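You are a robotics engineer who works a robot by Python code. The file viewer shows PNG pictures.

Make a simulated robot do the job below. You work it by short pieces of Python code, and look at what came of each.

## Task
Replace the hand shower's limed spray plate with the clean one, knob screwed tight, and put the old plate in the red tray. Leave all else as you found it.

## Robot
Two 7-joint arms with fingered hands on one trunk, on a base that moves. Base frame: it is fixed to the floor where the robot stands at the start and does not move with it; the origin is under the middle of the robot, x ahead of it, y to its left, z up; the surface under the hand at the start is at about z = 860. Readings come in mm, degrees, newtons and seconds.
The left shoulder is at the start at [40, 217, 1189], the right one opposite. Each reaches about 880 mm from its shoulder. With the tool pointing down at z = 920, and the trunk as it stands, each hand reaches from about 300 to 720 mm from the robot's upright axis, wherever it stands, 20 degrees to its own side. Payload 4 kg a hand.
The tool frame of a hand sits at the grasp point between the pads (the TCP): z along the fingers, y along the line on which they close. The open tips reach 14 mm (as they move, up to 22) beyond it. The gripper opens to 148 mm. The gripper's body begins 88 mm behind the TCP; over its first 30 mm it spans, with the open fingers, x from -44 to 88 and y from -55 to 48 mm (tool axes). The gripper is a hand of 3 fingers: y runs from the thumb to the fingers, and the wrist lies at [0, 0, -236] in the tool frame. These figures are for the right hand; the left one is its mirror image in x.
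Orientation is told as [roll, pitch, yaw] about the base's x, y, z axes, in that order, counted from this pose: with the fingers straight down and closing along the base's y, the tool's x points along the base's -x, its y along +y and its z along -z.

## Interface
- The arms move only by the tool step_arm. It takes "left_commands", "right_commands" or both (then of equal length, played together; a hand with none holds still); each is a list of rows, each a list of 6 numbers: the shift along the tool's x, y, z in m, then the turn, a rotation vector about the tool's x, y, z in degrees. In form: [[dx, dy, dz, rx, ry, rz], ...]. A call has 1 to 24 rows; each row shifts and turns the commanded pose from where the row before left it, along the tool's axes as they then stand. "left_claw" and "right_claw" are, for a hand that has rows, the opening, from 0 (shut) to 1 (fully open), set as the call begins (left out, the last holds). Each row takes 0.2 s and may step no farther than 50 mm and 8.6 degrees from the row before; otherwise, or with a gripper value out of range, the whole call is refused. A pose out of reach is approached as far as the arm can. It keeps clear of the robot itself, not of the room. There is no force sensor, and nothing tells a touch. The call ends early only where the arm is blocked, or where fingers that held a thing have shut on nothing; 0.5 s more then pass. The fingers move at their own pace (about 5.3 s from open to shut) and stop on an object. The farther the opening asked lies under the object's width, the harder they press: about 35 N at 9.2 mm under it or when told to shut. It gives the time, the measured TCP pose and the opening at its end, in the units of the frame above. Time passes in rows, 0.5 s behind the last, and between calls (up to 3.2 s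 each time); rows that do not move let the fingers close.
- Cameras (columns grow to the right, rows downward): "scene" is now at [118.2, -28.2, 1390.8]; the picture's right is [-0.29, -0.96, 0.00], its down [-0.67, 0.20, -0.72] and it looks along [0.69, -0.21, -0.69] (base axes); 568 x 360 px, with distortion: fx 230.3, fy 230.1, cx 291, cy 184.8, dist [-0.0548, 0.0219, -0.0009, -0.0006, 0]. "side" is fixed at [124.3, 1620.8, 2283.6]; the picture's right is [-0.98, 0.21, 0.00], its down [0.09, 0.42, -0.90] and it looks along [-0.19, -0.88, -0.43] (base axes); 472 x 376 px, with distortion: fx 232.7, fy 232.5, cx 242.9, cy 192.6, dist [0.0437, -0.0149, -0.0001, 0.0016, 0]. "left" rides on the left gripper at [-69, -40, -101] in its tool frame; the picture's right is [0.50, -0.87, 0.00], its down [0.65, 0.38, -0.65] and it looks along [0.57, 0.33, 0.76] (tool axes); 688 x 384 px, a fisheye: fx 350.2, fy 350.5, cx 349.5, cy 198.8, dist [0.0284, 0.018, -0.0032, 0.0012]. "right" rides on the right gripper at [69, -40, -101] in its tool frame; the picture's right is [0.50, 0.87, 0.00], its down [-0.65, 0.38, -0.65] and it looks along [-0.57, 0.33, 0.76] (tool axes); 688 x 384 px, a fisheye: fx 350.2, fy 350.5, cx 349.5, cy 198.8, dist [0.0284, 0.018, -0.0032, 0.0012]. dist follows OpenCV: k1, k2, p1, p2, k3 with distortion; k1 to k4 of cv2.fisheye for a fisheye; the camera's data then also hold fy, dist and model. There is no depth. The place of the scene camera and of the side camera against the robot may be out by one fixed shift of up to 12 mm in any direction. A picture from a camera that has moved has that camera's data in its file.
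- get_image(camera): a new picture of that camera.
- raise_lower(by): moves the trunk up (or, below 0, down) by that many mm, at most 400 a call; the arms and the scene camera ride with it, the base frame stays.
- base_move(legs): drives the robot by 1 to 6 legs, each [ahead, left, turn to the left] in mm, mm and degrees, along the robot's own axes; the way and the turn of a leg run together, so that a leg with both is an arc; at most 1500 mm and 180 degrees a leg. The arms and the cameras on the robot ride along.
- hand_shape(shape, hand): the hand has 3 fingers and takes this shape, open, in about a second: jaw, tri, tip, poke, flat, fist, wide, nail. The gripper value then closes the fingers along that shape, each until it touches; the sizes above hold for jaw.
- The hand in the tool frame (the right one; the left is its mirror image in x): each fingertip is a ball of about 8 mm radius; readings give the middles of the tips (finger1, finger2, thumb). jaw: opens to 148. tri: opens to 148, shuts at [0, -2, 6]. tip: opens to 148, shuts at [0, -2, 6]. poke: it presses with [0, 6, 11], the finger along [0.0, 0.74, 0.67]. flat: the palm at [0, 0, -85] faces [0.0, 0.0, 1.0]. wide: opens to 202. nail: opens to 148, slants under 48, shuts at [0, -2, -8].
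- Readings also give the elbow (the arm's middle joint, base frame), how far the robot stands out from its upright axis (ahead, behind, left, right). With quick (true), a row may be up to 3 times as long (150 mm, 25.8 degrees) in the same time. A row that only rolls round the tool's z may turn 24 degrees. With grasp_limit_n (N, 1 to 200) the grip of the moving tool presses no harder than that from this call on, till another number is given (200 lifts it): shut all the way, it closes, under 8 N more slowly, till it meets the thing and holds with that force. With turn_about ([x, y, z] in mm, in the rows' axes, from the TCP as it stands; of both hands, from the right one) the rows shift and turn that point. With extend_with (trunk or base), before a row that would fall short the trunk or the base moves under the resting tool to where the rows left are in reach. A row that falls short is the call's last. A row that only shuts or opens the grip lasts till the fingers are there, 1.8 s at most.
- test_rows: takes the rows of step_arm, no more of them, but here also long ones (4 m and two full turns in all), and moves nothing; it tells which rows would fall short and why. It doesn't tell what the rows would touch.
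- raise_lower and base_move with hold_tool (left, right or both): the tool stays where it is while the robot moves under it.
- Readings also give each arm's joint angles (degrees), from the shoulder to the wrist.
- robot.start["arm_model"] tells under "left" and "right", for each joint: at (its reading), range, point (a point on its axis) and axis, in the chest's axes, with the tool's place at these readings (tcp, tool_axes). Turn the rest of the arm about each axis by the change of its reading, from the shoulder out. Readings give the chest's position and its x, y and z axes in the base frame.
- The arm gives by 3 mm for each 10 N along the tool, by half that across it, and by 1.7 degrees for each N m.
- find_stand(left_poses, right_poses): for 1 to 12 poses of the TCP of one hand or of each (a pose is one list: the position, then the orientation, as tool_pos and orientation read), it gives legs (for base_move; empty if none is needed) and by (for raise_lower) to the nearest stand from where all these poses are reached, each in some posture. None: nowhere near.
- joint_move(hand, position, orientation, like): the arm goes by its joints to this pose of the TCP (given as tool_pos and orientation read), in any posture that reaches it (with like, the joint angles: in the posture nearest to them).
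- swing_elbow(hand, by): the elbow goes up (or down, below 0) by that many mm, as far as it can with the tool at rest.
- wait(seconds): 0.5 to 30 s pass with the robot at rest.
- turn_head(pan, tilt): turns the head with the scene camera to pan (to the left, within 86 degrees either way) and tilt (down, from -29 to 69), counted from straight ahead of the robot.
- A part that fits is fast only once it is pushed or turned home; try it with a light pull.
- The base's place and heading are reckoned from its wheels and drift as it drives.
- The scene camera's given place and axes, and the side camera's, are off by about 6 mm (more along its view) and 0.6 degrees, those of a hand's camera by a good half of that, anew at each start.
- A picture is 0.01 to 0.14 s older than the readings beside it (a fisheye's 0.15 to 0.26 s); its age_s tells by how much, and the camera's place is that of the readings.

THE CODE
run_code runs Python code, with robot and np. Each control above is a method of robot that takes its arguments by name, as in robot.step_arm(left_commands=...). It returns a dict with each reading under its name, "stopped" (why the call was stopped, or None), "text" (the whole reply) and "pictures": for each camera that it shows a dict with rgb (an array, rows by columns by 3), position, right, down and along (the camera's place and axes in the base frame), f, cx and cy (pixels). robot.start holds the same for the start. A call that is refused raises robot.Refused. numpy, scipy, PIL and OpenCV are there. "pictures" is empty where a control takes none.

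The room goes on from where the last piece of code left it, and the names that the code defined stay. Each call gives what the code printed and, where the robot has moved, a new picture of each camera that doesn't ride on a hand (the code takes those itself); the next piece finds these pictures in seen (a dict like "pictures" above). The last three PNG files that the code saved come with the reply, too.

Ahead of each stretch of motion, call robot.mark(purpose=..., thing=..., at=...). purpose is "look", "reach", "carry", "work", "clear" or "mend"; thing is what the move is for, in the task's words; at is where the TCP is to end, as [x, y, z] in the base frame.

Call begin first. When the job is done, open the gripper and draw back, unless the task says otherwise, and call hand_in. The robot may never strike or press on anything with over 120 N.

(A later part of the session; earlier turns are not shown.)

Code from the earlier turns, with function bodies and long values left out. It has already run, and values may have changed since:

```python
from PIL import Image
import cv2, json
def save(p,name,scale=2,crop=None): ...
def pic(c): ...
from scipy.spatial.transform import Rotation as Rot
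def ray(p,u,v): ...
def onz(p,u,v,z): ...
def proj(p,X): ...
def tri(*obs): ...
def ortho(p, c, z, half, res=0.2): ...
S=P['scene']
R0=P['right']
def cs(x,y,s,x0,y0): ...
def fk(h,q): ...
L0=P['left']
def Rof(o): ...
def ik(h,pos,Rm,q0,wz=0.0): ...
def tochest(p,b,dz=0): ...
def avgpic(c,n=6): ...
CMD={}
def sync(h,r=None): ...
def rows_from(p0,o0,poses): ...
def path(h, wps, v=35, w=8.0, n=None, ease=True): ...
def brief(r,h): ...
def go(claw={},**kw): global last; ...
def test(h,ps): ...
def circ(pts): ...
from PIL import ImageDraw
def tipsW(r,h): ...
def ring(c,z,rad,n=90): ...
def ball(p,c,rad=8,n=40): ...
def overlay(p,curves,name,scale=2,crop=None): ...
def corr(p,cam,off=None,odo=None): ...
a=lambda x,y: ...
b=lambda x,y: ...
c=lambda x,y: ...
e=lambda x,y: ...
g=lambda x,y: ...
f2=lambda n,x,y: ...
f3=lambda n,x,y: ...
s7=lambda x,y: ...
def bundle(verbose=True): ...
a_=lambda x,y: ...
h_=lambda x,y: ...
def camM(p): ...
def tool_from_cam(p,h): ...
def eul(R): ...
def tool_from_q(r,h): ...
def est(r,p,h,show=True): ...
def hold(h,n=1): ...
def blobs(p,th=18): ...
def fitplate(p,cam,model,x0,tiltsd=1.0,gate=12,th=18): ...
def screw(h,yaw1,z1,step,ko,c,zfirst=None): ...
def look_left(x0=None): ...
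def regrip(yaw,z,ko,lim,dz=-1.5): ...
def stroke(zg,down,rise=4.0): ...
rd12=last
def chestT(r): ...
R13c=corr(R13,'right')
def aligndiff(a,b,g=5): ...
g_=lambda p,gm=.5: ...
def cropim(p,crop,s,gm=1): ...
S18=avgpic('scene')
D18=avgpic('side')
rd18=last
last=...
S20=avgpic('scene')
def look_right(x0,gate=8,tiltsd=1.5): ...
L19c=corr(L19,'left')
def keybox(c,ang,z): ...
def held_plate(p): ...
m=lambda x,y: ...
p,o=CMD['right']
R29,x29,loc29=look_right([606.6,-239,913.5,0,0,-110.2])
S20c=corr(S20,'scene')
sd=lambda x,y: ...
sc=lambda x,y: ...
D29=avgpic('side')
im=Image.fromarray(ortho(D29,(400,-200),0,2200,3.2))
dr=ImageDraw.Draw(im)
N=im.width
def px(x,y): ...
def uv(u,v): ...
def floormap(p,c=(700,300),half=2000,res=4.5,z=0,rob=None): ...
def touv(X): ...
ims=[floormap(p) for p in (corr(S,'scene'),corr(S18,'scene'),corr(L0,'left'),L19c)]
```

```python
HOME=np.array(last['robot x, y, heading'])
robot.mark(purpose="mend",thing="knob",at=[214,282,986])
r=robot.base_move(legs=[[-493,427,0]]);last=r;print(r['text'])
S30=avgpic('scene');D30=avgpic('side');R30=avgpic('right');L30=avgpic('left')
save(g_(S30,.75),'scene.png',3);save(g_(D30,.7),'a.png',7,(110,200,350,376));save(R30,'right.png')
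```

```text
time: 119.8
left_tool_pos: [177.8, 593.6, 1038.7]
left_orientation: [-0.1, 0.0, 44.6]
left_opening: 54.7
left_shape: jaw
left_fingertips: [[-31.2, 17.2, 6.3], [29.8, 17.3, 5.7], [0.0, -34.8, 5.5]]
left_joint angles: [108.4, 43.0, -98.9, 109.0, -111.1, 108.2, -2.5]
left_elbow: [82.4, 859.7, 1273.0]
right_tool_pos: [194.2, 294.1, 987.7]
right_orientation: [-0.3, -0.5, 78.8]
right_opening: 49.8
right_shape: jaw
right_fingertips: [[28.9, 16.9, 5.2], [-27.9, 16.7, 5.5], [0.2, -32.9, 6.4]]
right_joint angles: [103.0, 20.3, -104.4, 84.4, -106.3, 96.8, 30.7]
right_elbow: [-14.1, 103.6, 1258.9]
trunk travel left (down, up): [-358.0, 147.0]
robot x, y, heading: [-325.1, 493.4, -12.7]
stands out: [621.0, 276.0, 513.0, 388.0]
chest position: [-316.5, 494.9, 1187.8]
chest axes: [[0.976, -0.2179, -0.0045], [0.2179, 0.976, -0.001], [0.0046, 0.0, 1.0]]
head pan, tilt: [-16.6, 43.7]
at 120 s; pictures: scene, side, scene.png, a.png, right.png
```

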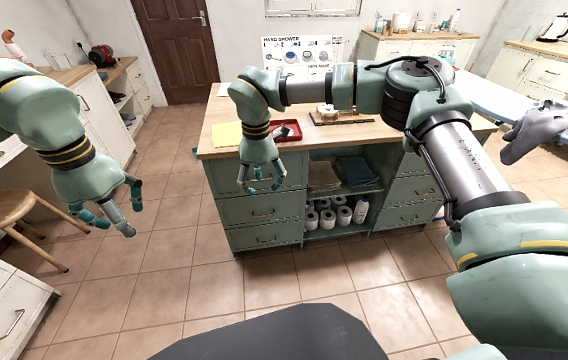

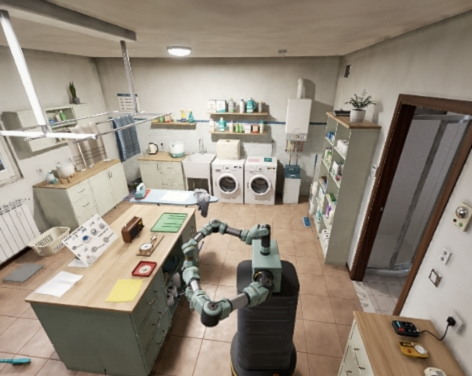

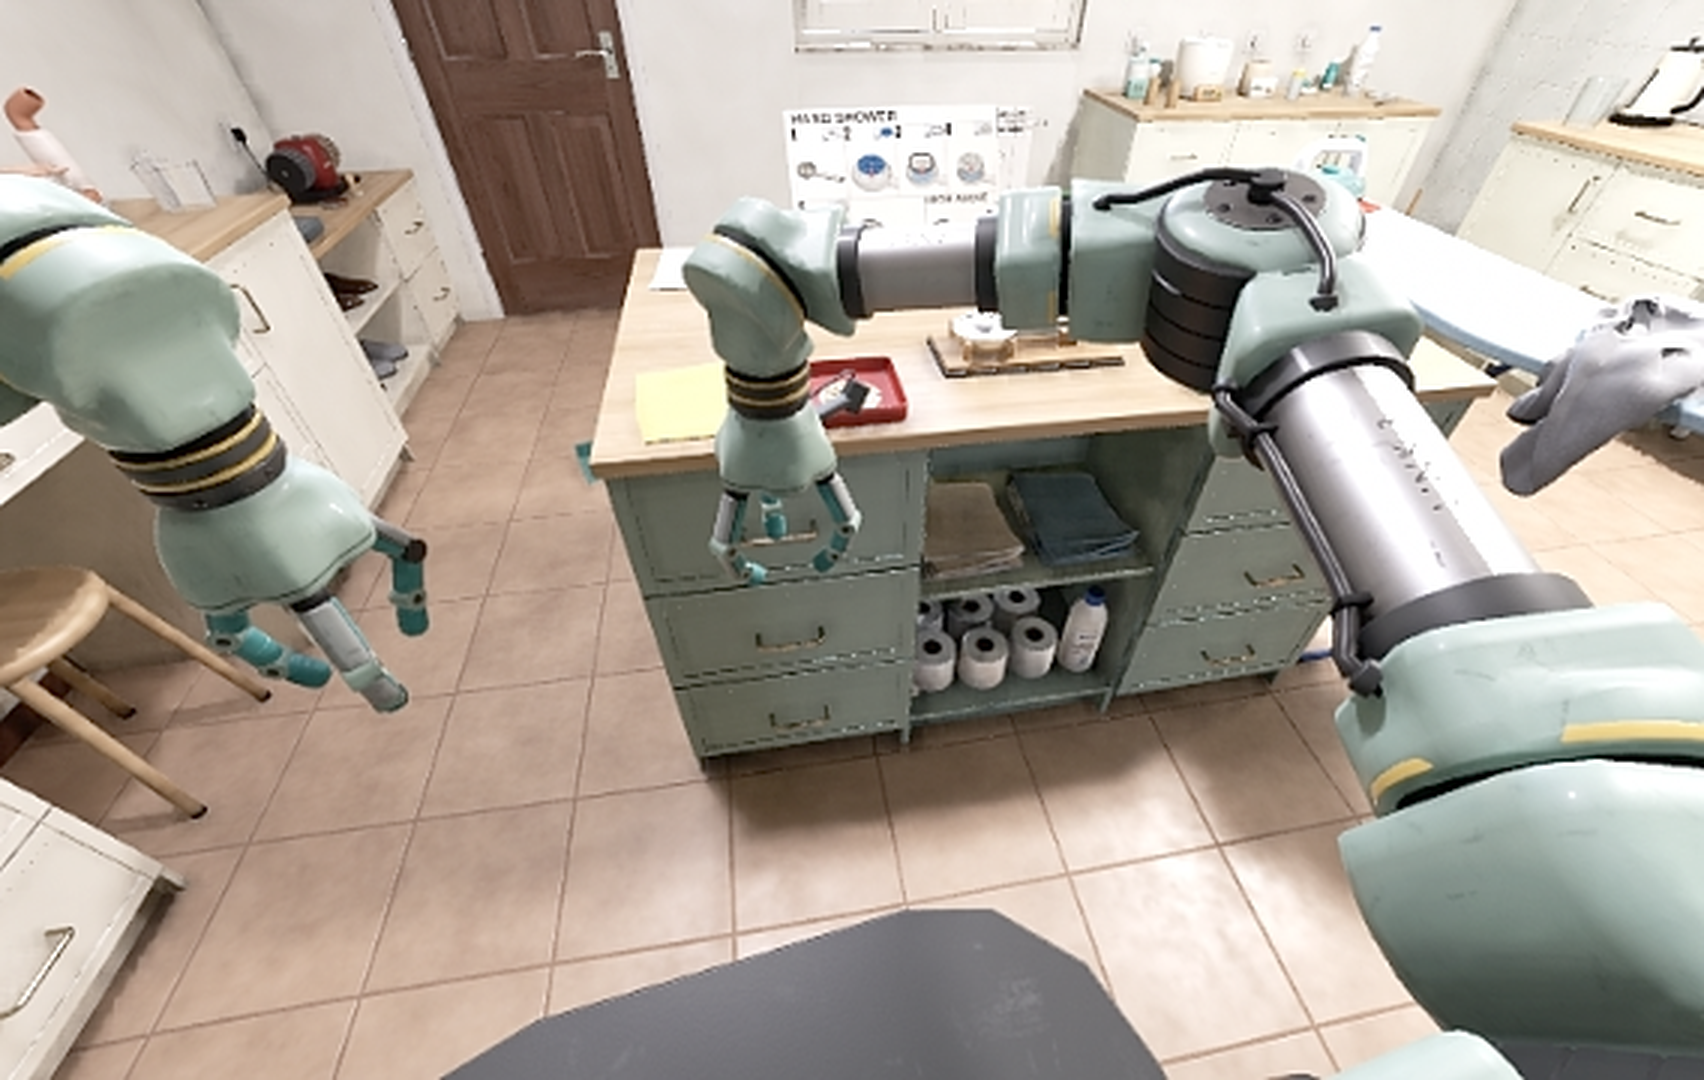

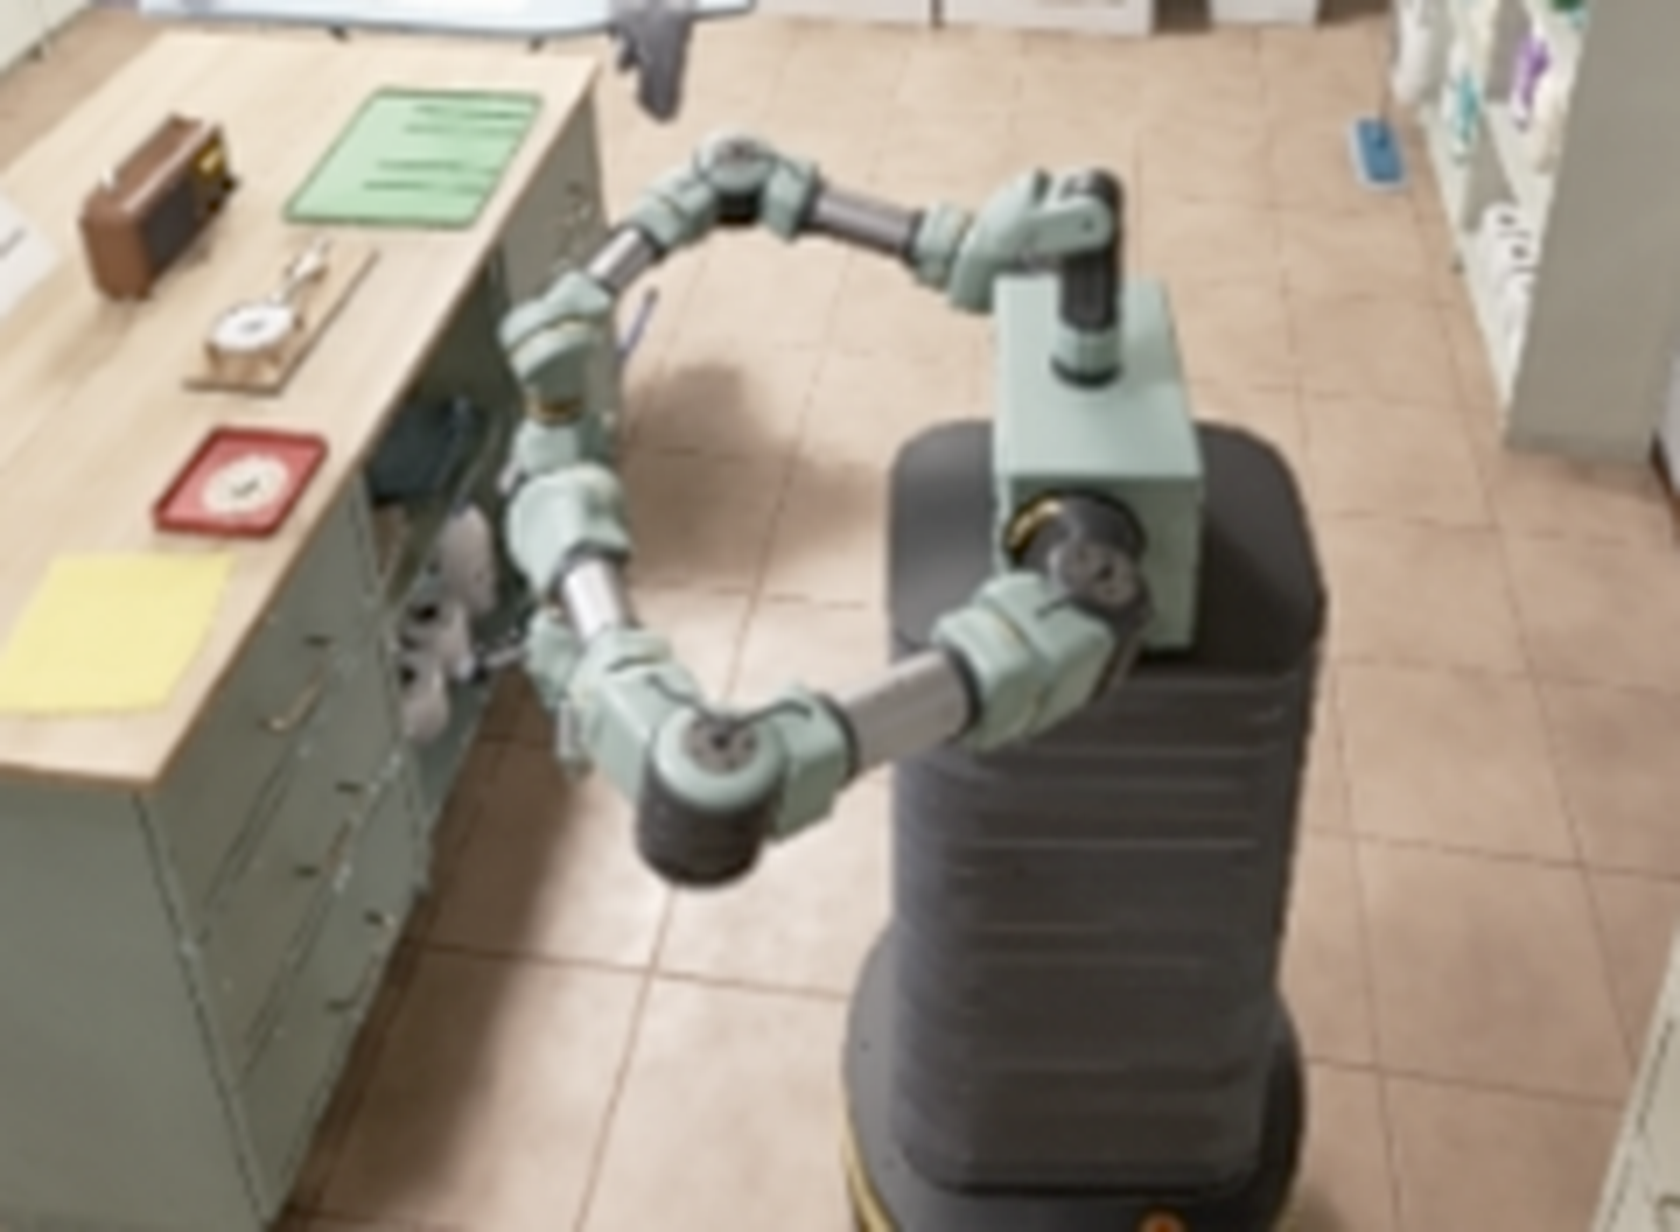

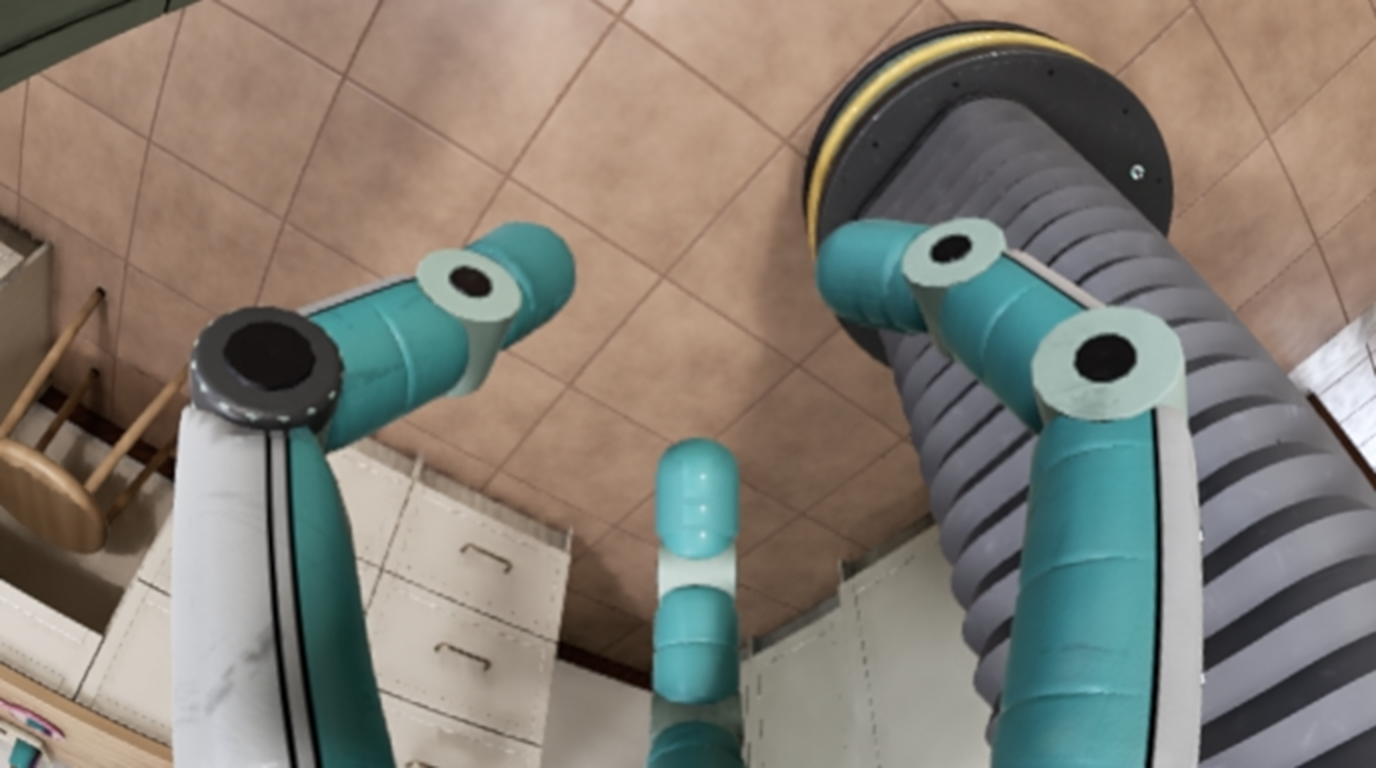

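```python
R30c=corr(R30,'right');L30c=corr(L30,'left');rd30=last
def torob(X,r):
    b=r['robot x, y, heading'];return Rot.from_euler('z',-b[2],degrees=True).apply(np.array(X)-[b[0],b[1],0])
def fromrob(X,r):
    b=r['robot x, y, heading'];return Rot.from_euler('z',b[2],degrees=True).apply(np.array(X,float))+[b[0],b[1],0]
for z in (150,200,250,300):
    print(z,torob(onz(R30c,568,85.5,z),last),circ([torob(onz(R30c,u/2,v/2,z),last) for u,v in[(822,205),(850,130),(920,68),(1000,47),(1090,65),(1150,120),(1172,185)]]))
Xr=torob(onz(R30c,568,85.5,220),last)
out=[cropim(R30,(528,45,608,125),10,.7)]
for p,r_ in[(corr(L0,'left'),robot.start),(corr(R0,'right'),robot.start),(R13c,rd12),(L30c,rd30)]:
    u,v=proj(p,fromrob(Xr,r_))[0];print(u,v);u=int(u);v=int(v)
    out.append(cropim(p,(u-40,v-40,u+40,v+40),10,.7))
Image.fromarray(np.vstack([np.hstack(out[:2]),np.hstack(out[2:4])])).save('a.png');save(L30,'left.png')
```

```text
150 [-164.27 -203.29  150.  ] (array([-58.49,  18.49]), np.float64(302.95), 4.73)
200 [-123.86 -200.41  200.  ] (array([-23.73,   9.52]), np.float64(286.77), 4.48)
250 [ -83.45 -197.53  250.  ] (array([11.03,  0.56]), np.float64(270.59), 4.23)
300 [ -43.04 -194.65  300.  ] (array([45.79, -8.41]), np.float64(254.41), 3.97)
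502.34958925819535 123.14507217580154
535.4285705686272 -121.4903166401632
535.638073875783 -121.65270575332772
375.2946311364047 192.79129734511775
at 120 s; pictures: a.png, left.png
```

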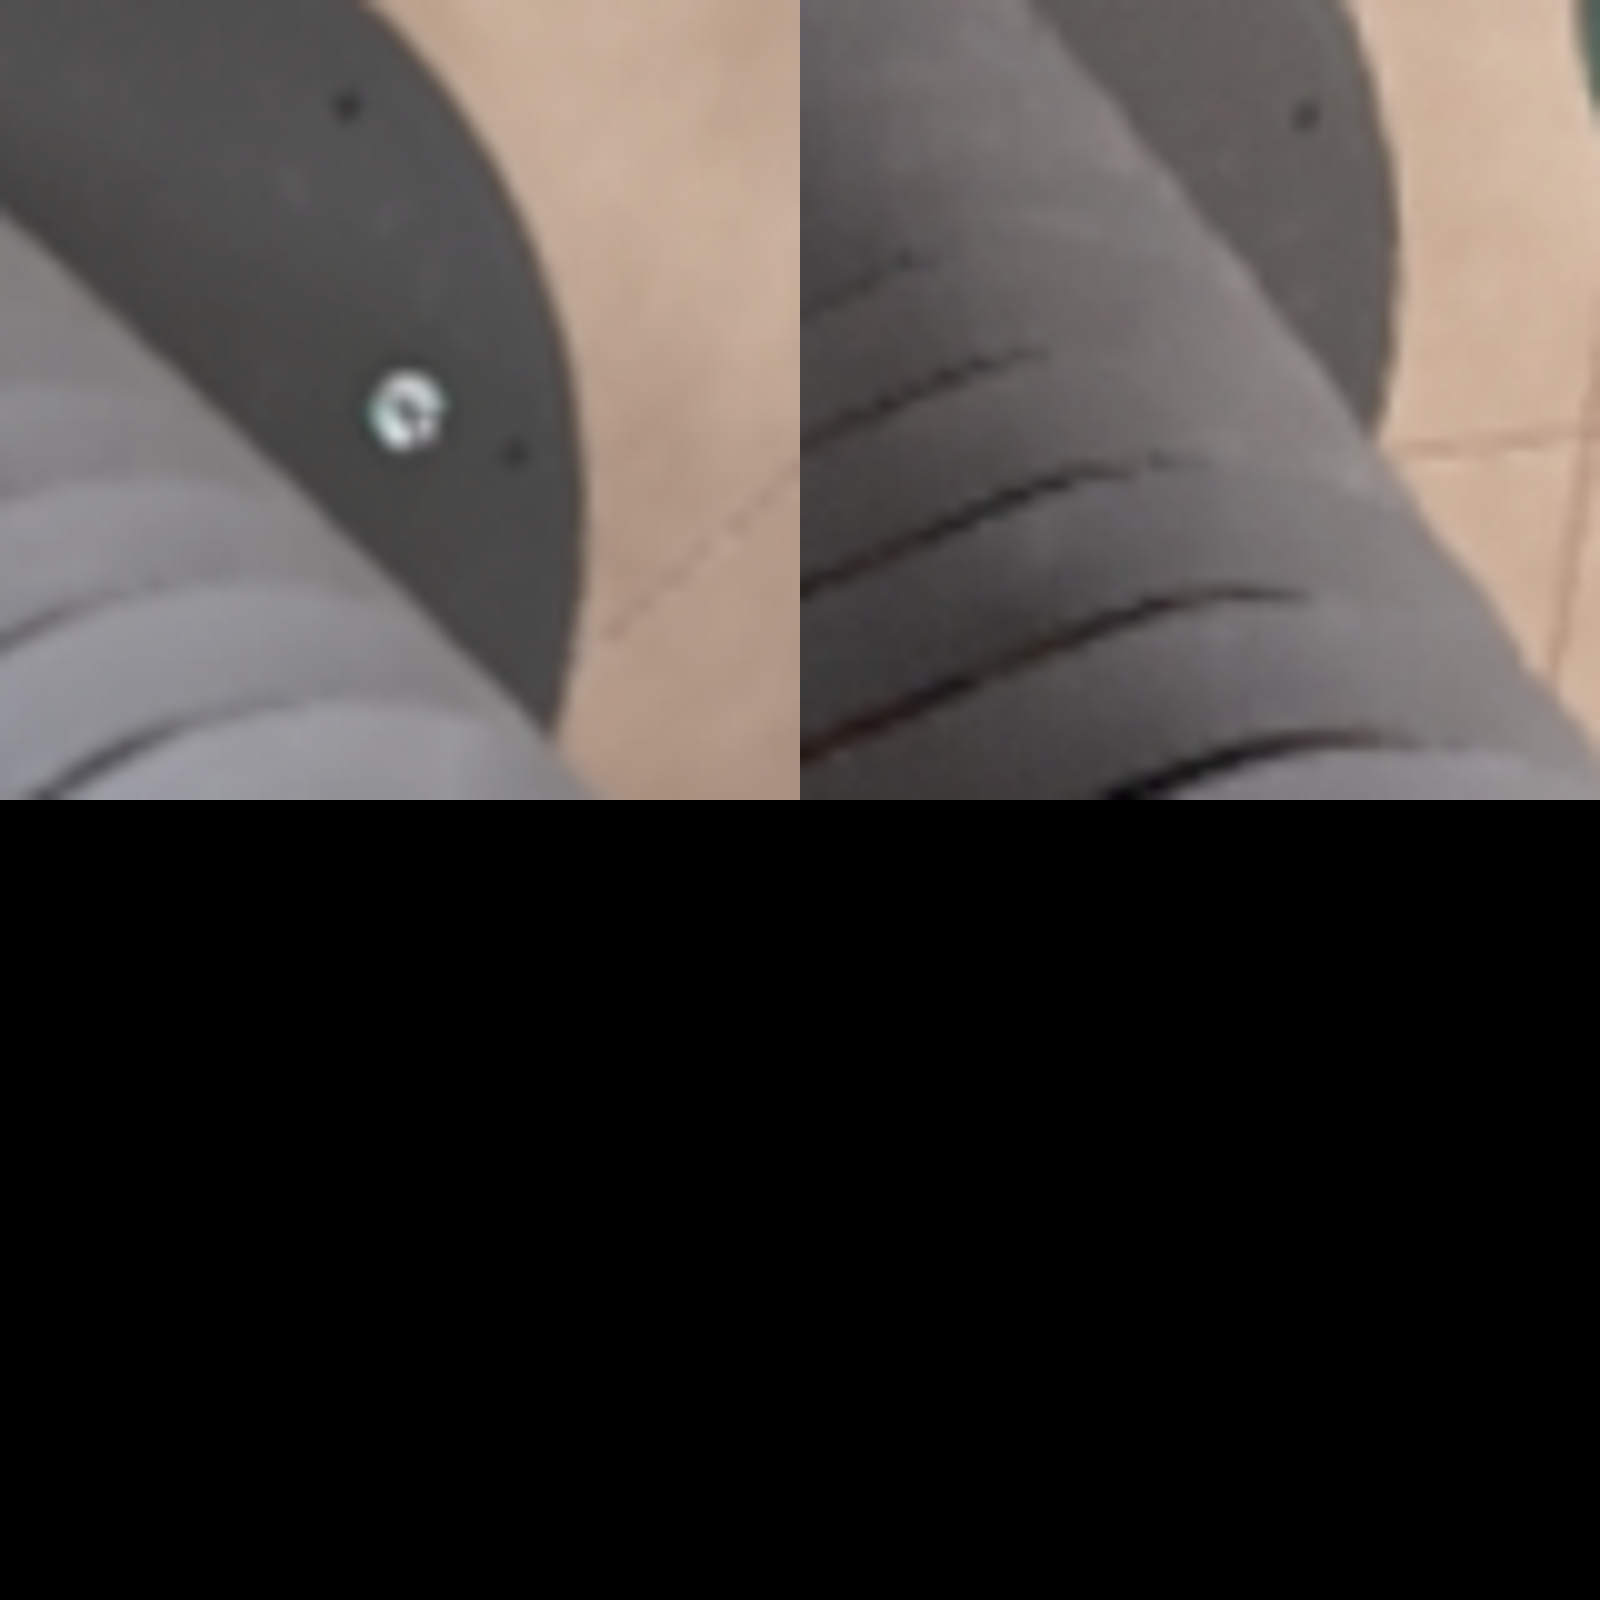

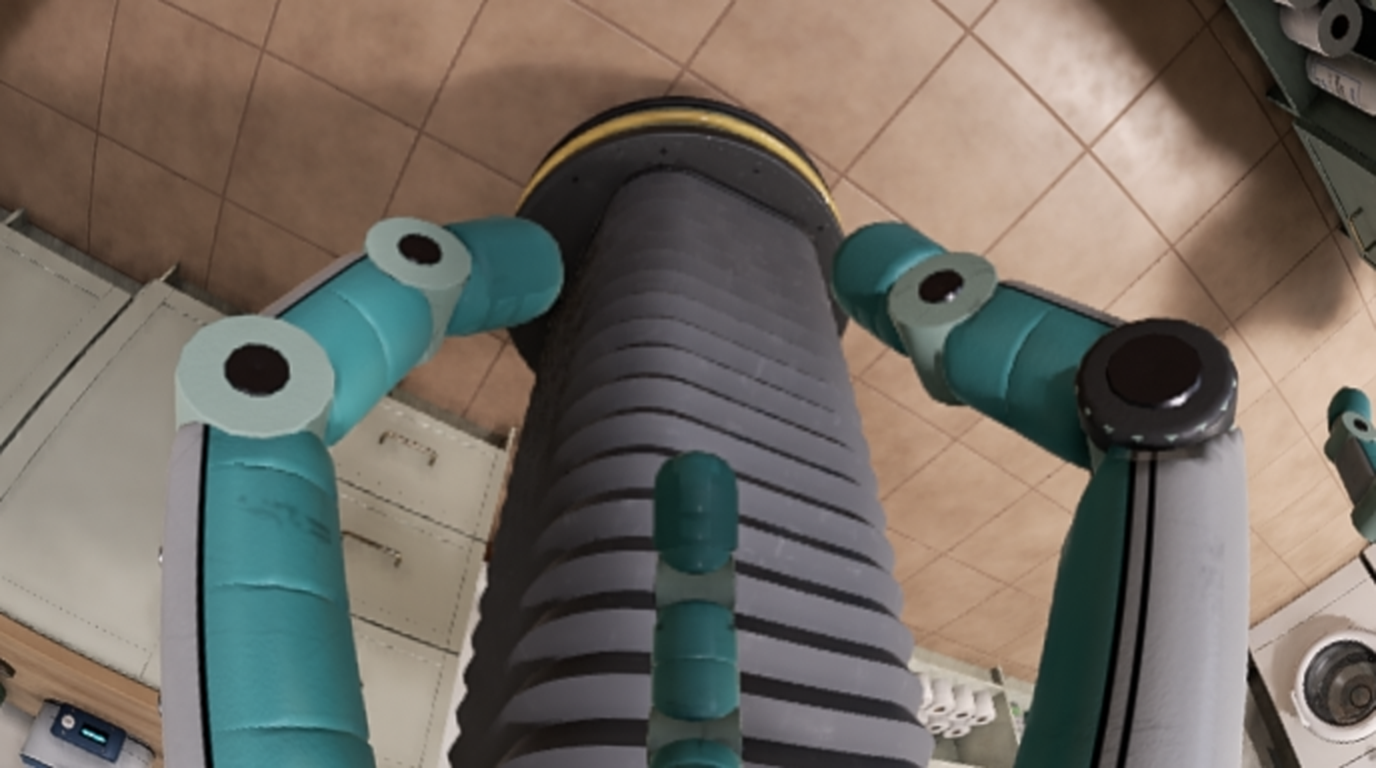

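```python
print('e-stop',torob(onz(D18,*cs(1372,1000,7,20,180),245),rd18))
S30c=corr(S30,'scene')
print('NL corner',touv(onz(S30c,*cs(590,464,3,0,0),866)),'earlier',touv(onz(corr(S,'scene'),*cs(293,703,3,0,0),866)))
print('FL corner',touv(onz(S30c,*cs(637,249,3,0,0),866)),'earlier',touv(onz(*sc(383,390),866)))
print('mat NL',touv(onz(S30c,*cs(945,378,3,0,0),866)),'earlier',touv(onz(*sc(714,706),866)))
print('mat NR',touv(onz(S30c,*cs(1126,364,3,0,0),866)),'earlier',touv(onz(*sc(1029,666),866)))
Image.fromarray(floormap(S30c,c=(1000,500),half=1800,res=3)).save('a.png')
```

```text
e-stop [-61.1  175.86 245.  ]
NL corner [418.54 581.26 866.  ] earlier [441.35 559.95 866.  ]
FL corner [1198.93  587.47  866.  ] earlier [1234.29  565.05  866.  ]
mat NL [561.64  74.3  866.  ] earlier [585.8   56.56 866.  ]
mat NR [ 563.82 -223.55  866.  ] earlier [ 585.46 -240.84  866.  ]
at 120 s; pictures: a.png
```

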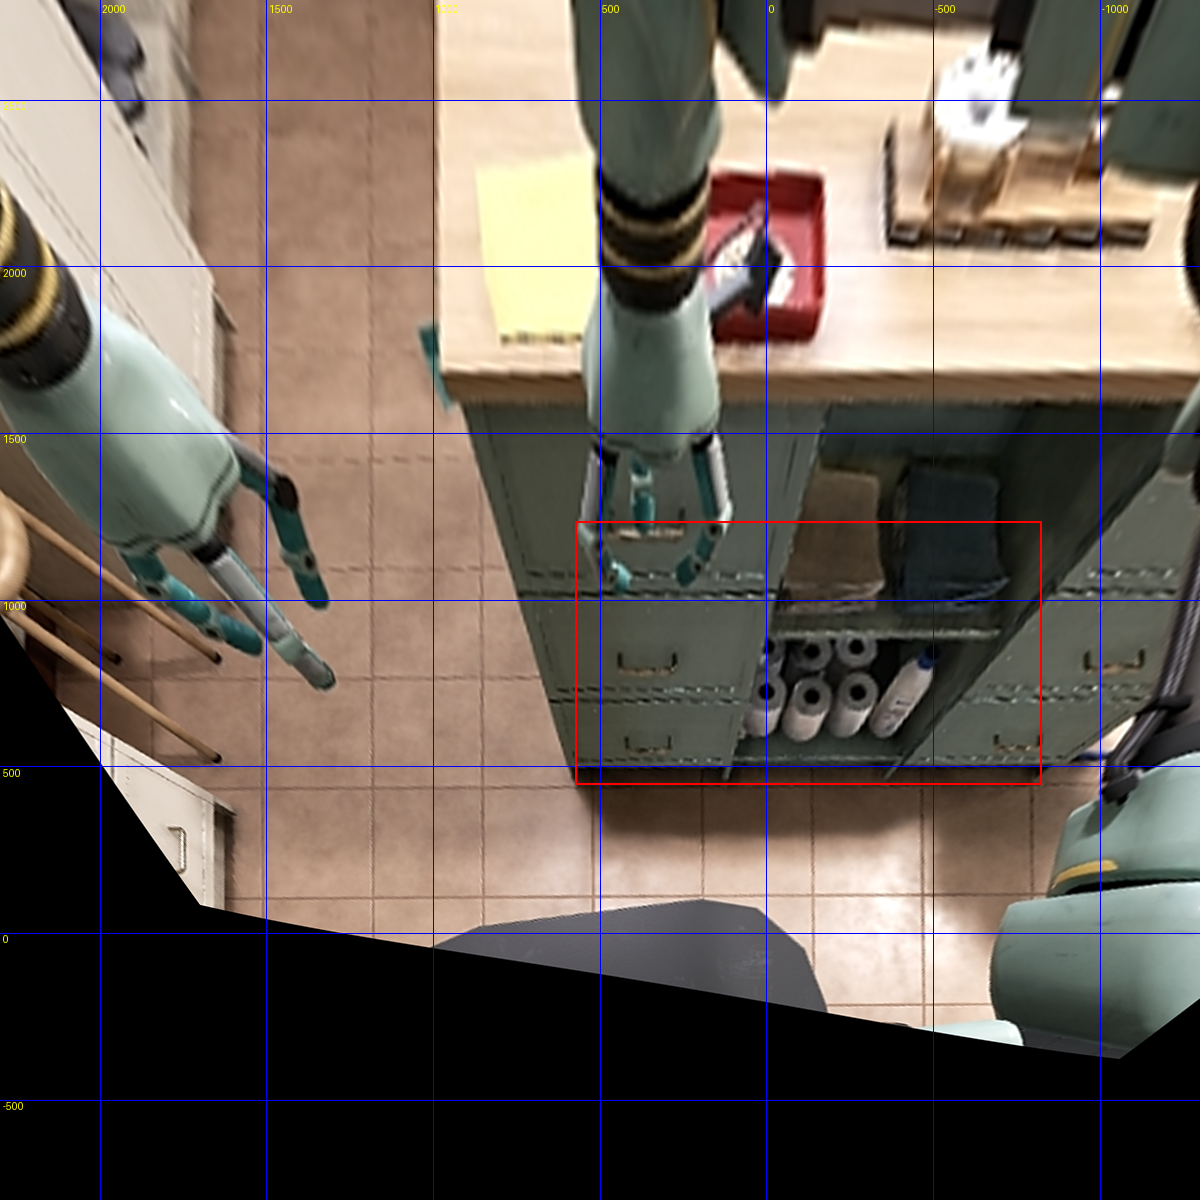

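```python
robot.mark(purpose="mend",thing="knob",at=[1095,205,986])
r=robot.base_move(legs=[[644,685,-7.2],[600,0,0],[302,394,-105]]);last=r;print(r['text']);rd31=r
S31=avgpic('scene');D31=avgpic('side');R31=avgpic('right');L31=avgpic('left')
print(touv(r['robot x, y, heading']))
save(S31,'scene.png',3);save(L31,'left.png');save(R31,'right.png')
```

```text
time: 133.2
left_tool_pos: [1365.9, 110.3, 1039.1]
left_orientation: [-0.1, 0.0, -70.3]
left_opening: 54.7
left_shape: jaw
left_fingertips: [[-31.2, 17.2, 6.3], [29.8, 17.3, 5.7], [0.0, -34.8, 5.5]]
left_joint angles: [108.5, 43.0, -98.9, 109.0, -111.1, 108.2, -2.4]
left_elbow: [1648.2, 85.7, 1273.2]
right_tool_pos: [1087.1, 221.1, 986.9]
right_orientation: [-0.2, -0.8, -36.1]
right_opening: 49.8
right_shape: jaw
right_fingertips: [[28.9, 16.9, 5.2], [-27.9, 16.7, 5.5], [0.2, -32.9, 6.4]]
right_joint angles: [103.0, 20.4, -104.4, 84.5, -106.3, 96.8, 30.7]
right_elbow: [1001.4, 493.0, 1259.6]
trunk travel left (down, up): [-358.0, 147.0]
robot x, y, heading: [1490.4, 604.7, -127.6]
stands out: [622.0, 276.0, 513.0, 389.0]
chest position: [1485.6, 600.1, 1186.8]
chest axes: [[-0.6099, -0.7925, -0.0052], [0.7925, -0.6099, -0.0006], [-0.0027, -0.0045, 1.0]]
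head pan, tilt: [-16.6, 43.7]
cut short: leg 3
[1197.47 1074.27 -127.6 ]
at 133 s; pictures: scene, side, scene.png, left.png, right.png
```

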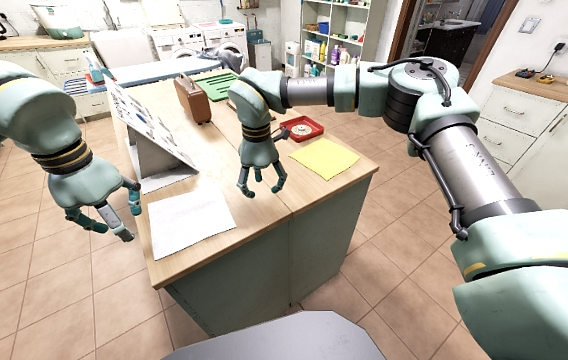

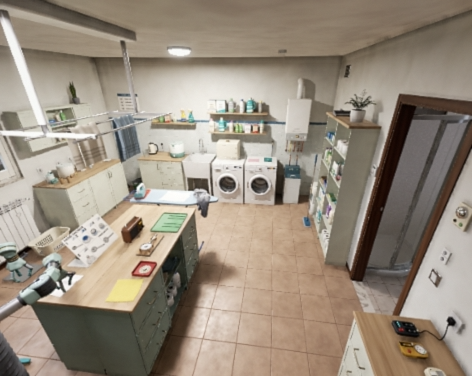

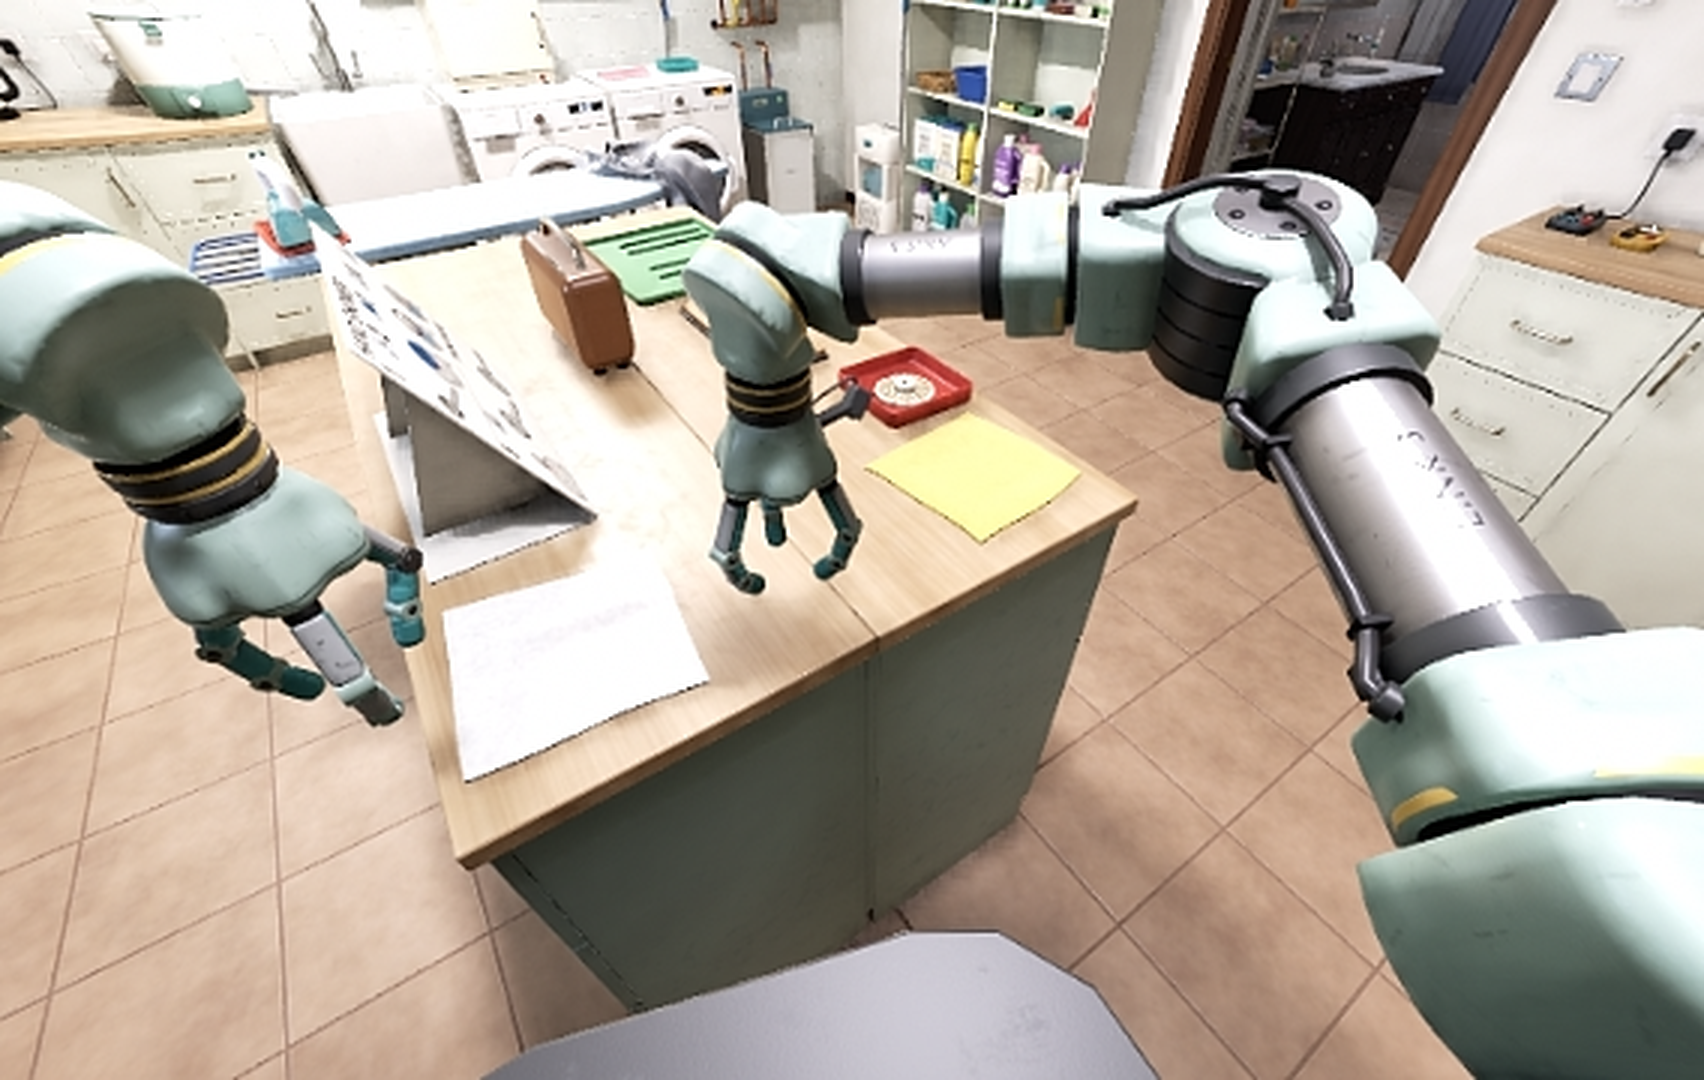

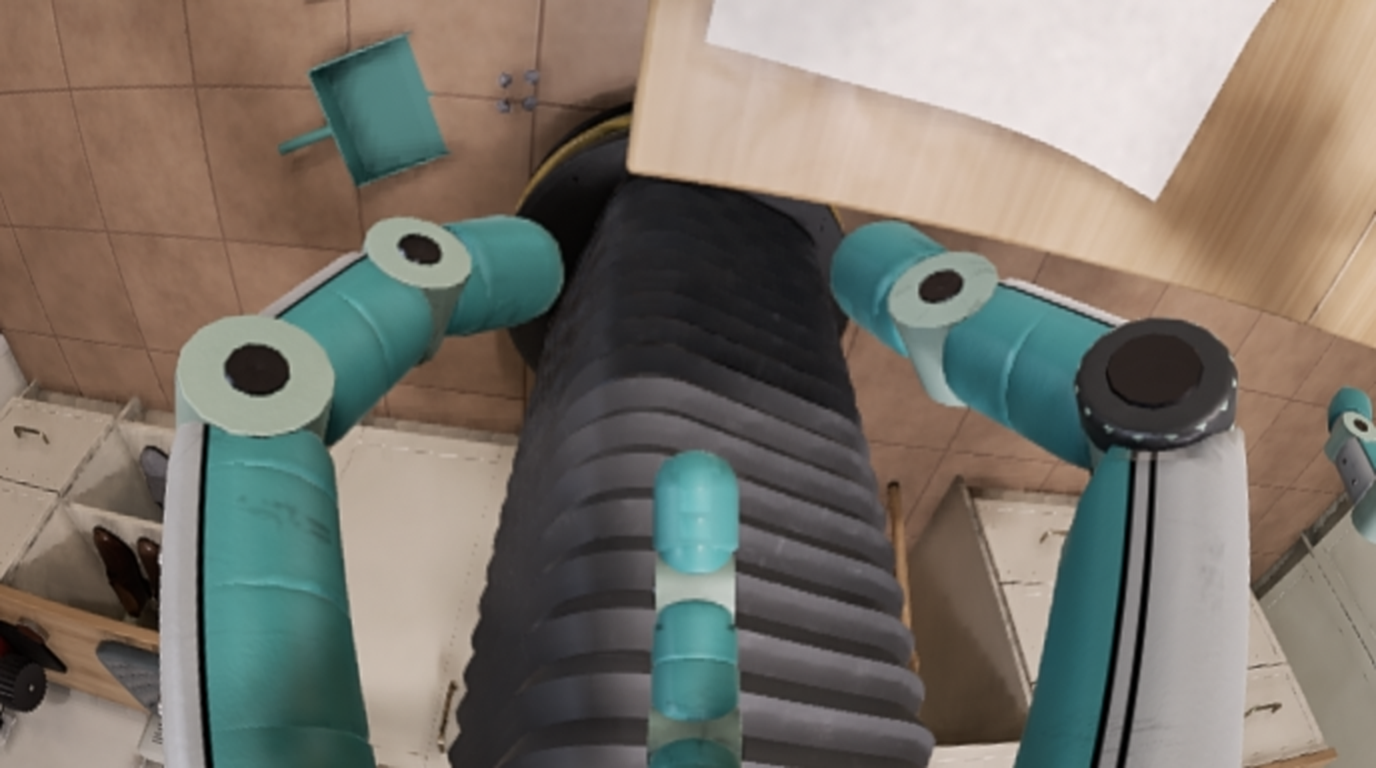

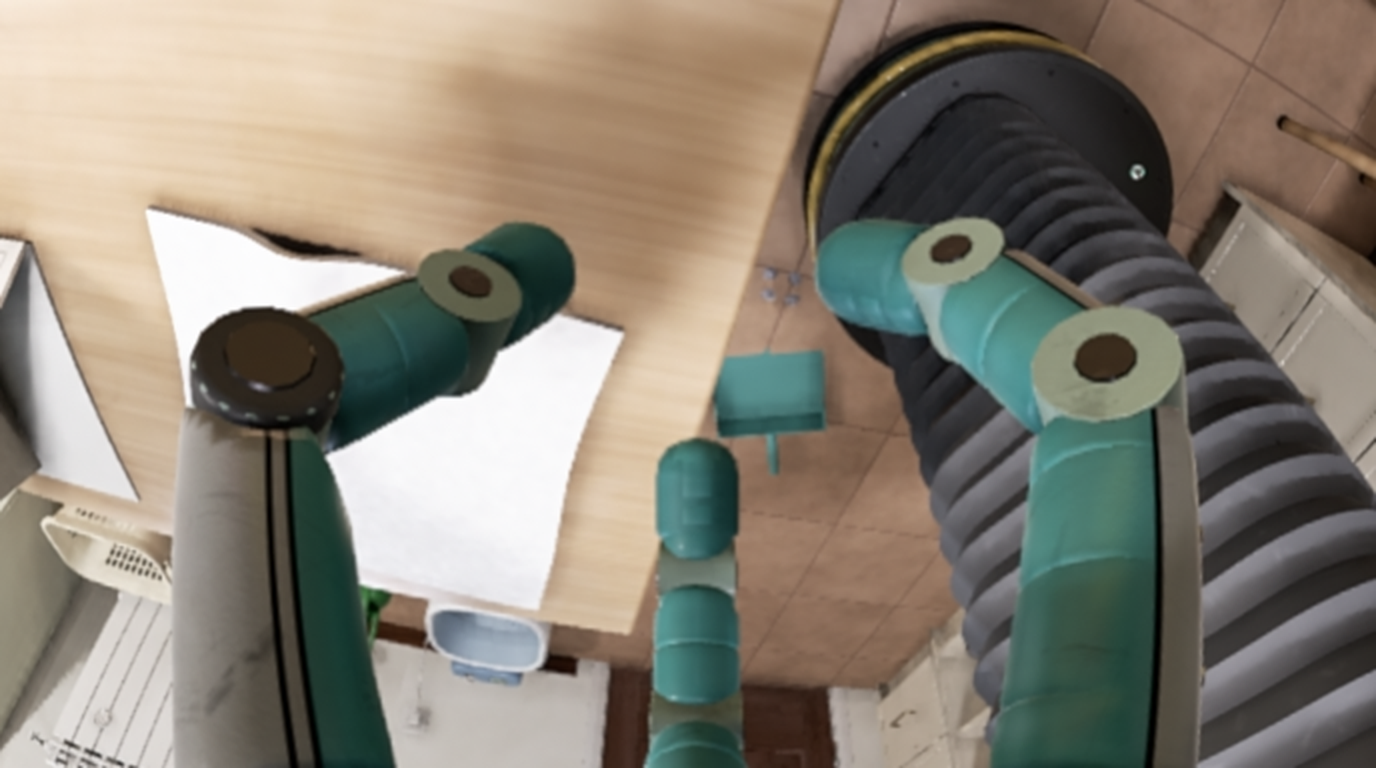

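```python
print(last['stopped'])
Image.fromarray(np.hstack([cropim(L31,(225,15,305,85),11,.7),cropim(R31,(355,110,435,180),11,.7)])).save('a.png')
Image.fromarray(cropim(S31,(90,55,240,205),9,1.3)).save('b.png')
Image.fromarray(cropim(D31,(0,150,400,376),5,.8)).save('c.png')
L31c=corr(L31,'left');S31c=corr(S31,'scene');R31c=corr(R31,'right')
for u,v in[(505,79),(531,77),(503,105),(529,103)]: X=onz(L31c,u/2,v/2,8);print(touv(X),np.linalg.norm(torob(X,last)[:2]))
print('NL',touv(onz(S31c,*cs(1139,502,3,0,0),866)),'FL',touv(onz(S31c,*cs(455,862,3,0,0),866)),'sheet BL',touv(onz(S31c,*cs(597,518,3,0,0),866)))
```

```text
None
[1515.61  835.29    8.  ] 397.8109745716473
[1472.46  827.45    8.  ] 369.437067091584
[1516.7  881.     8. ] 373.1031851604577
[1472.75  872.82    8.  ] 341.0456181643504
NL [493.55 624.56 866.  ] FL [1273.64  622.22  866.  ] sheet BL [1049.55  284.78  866.  ]
at 133 s; pictures: a.png, b.png, c.png
```

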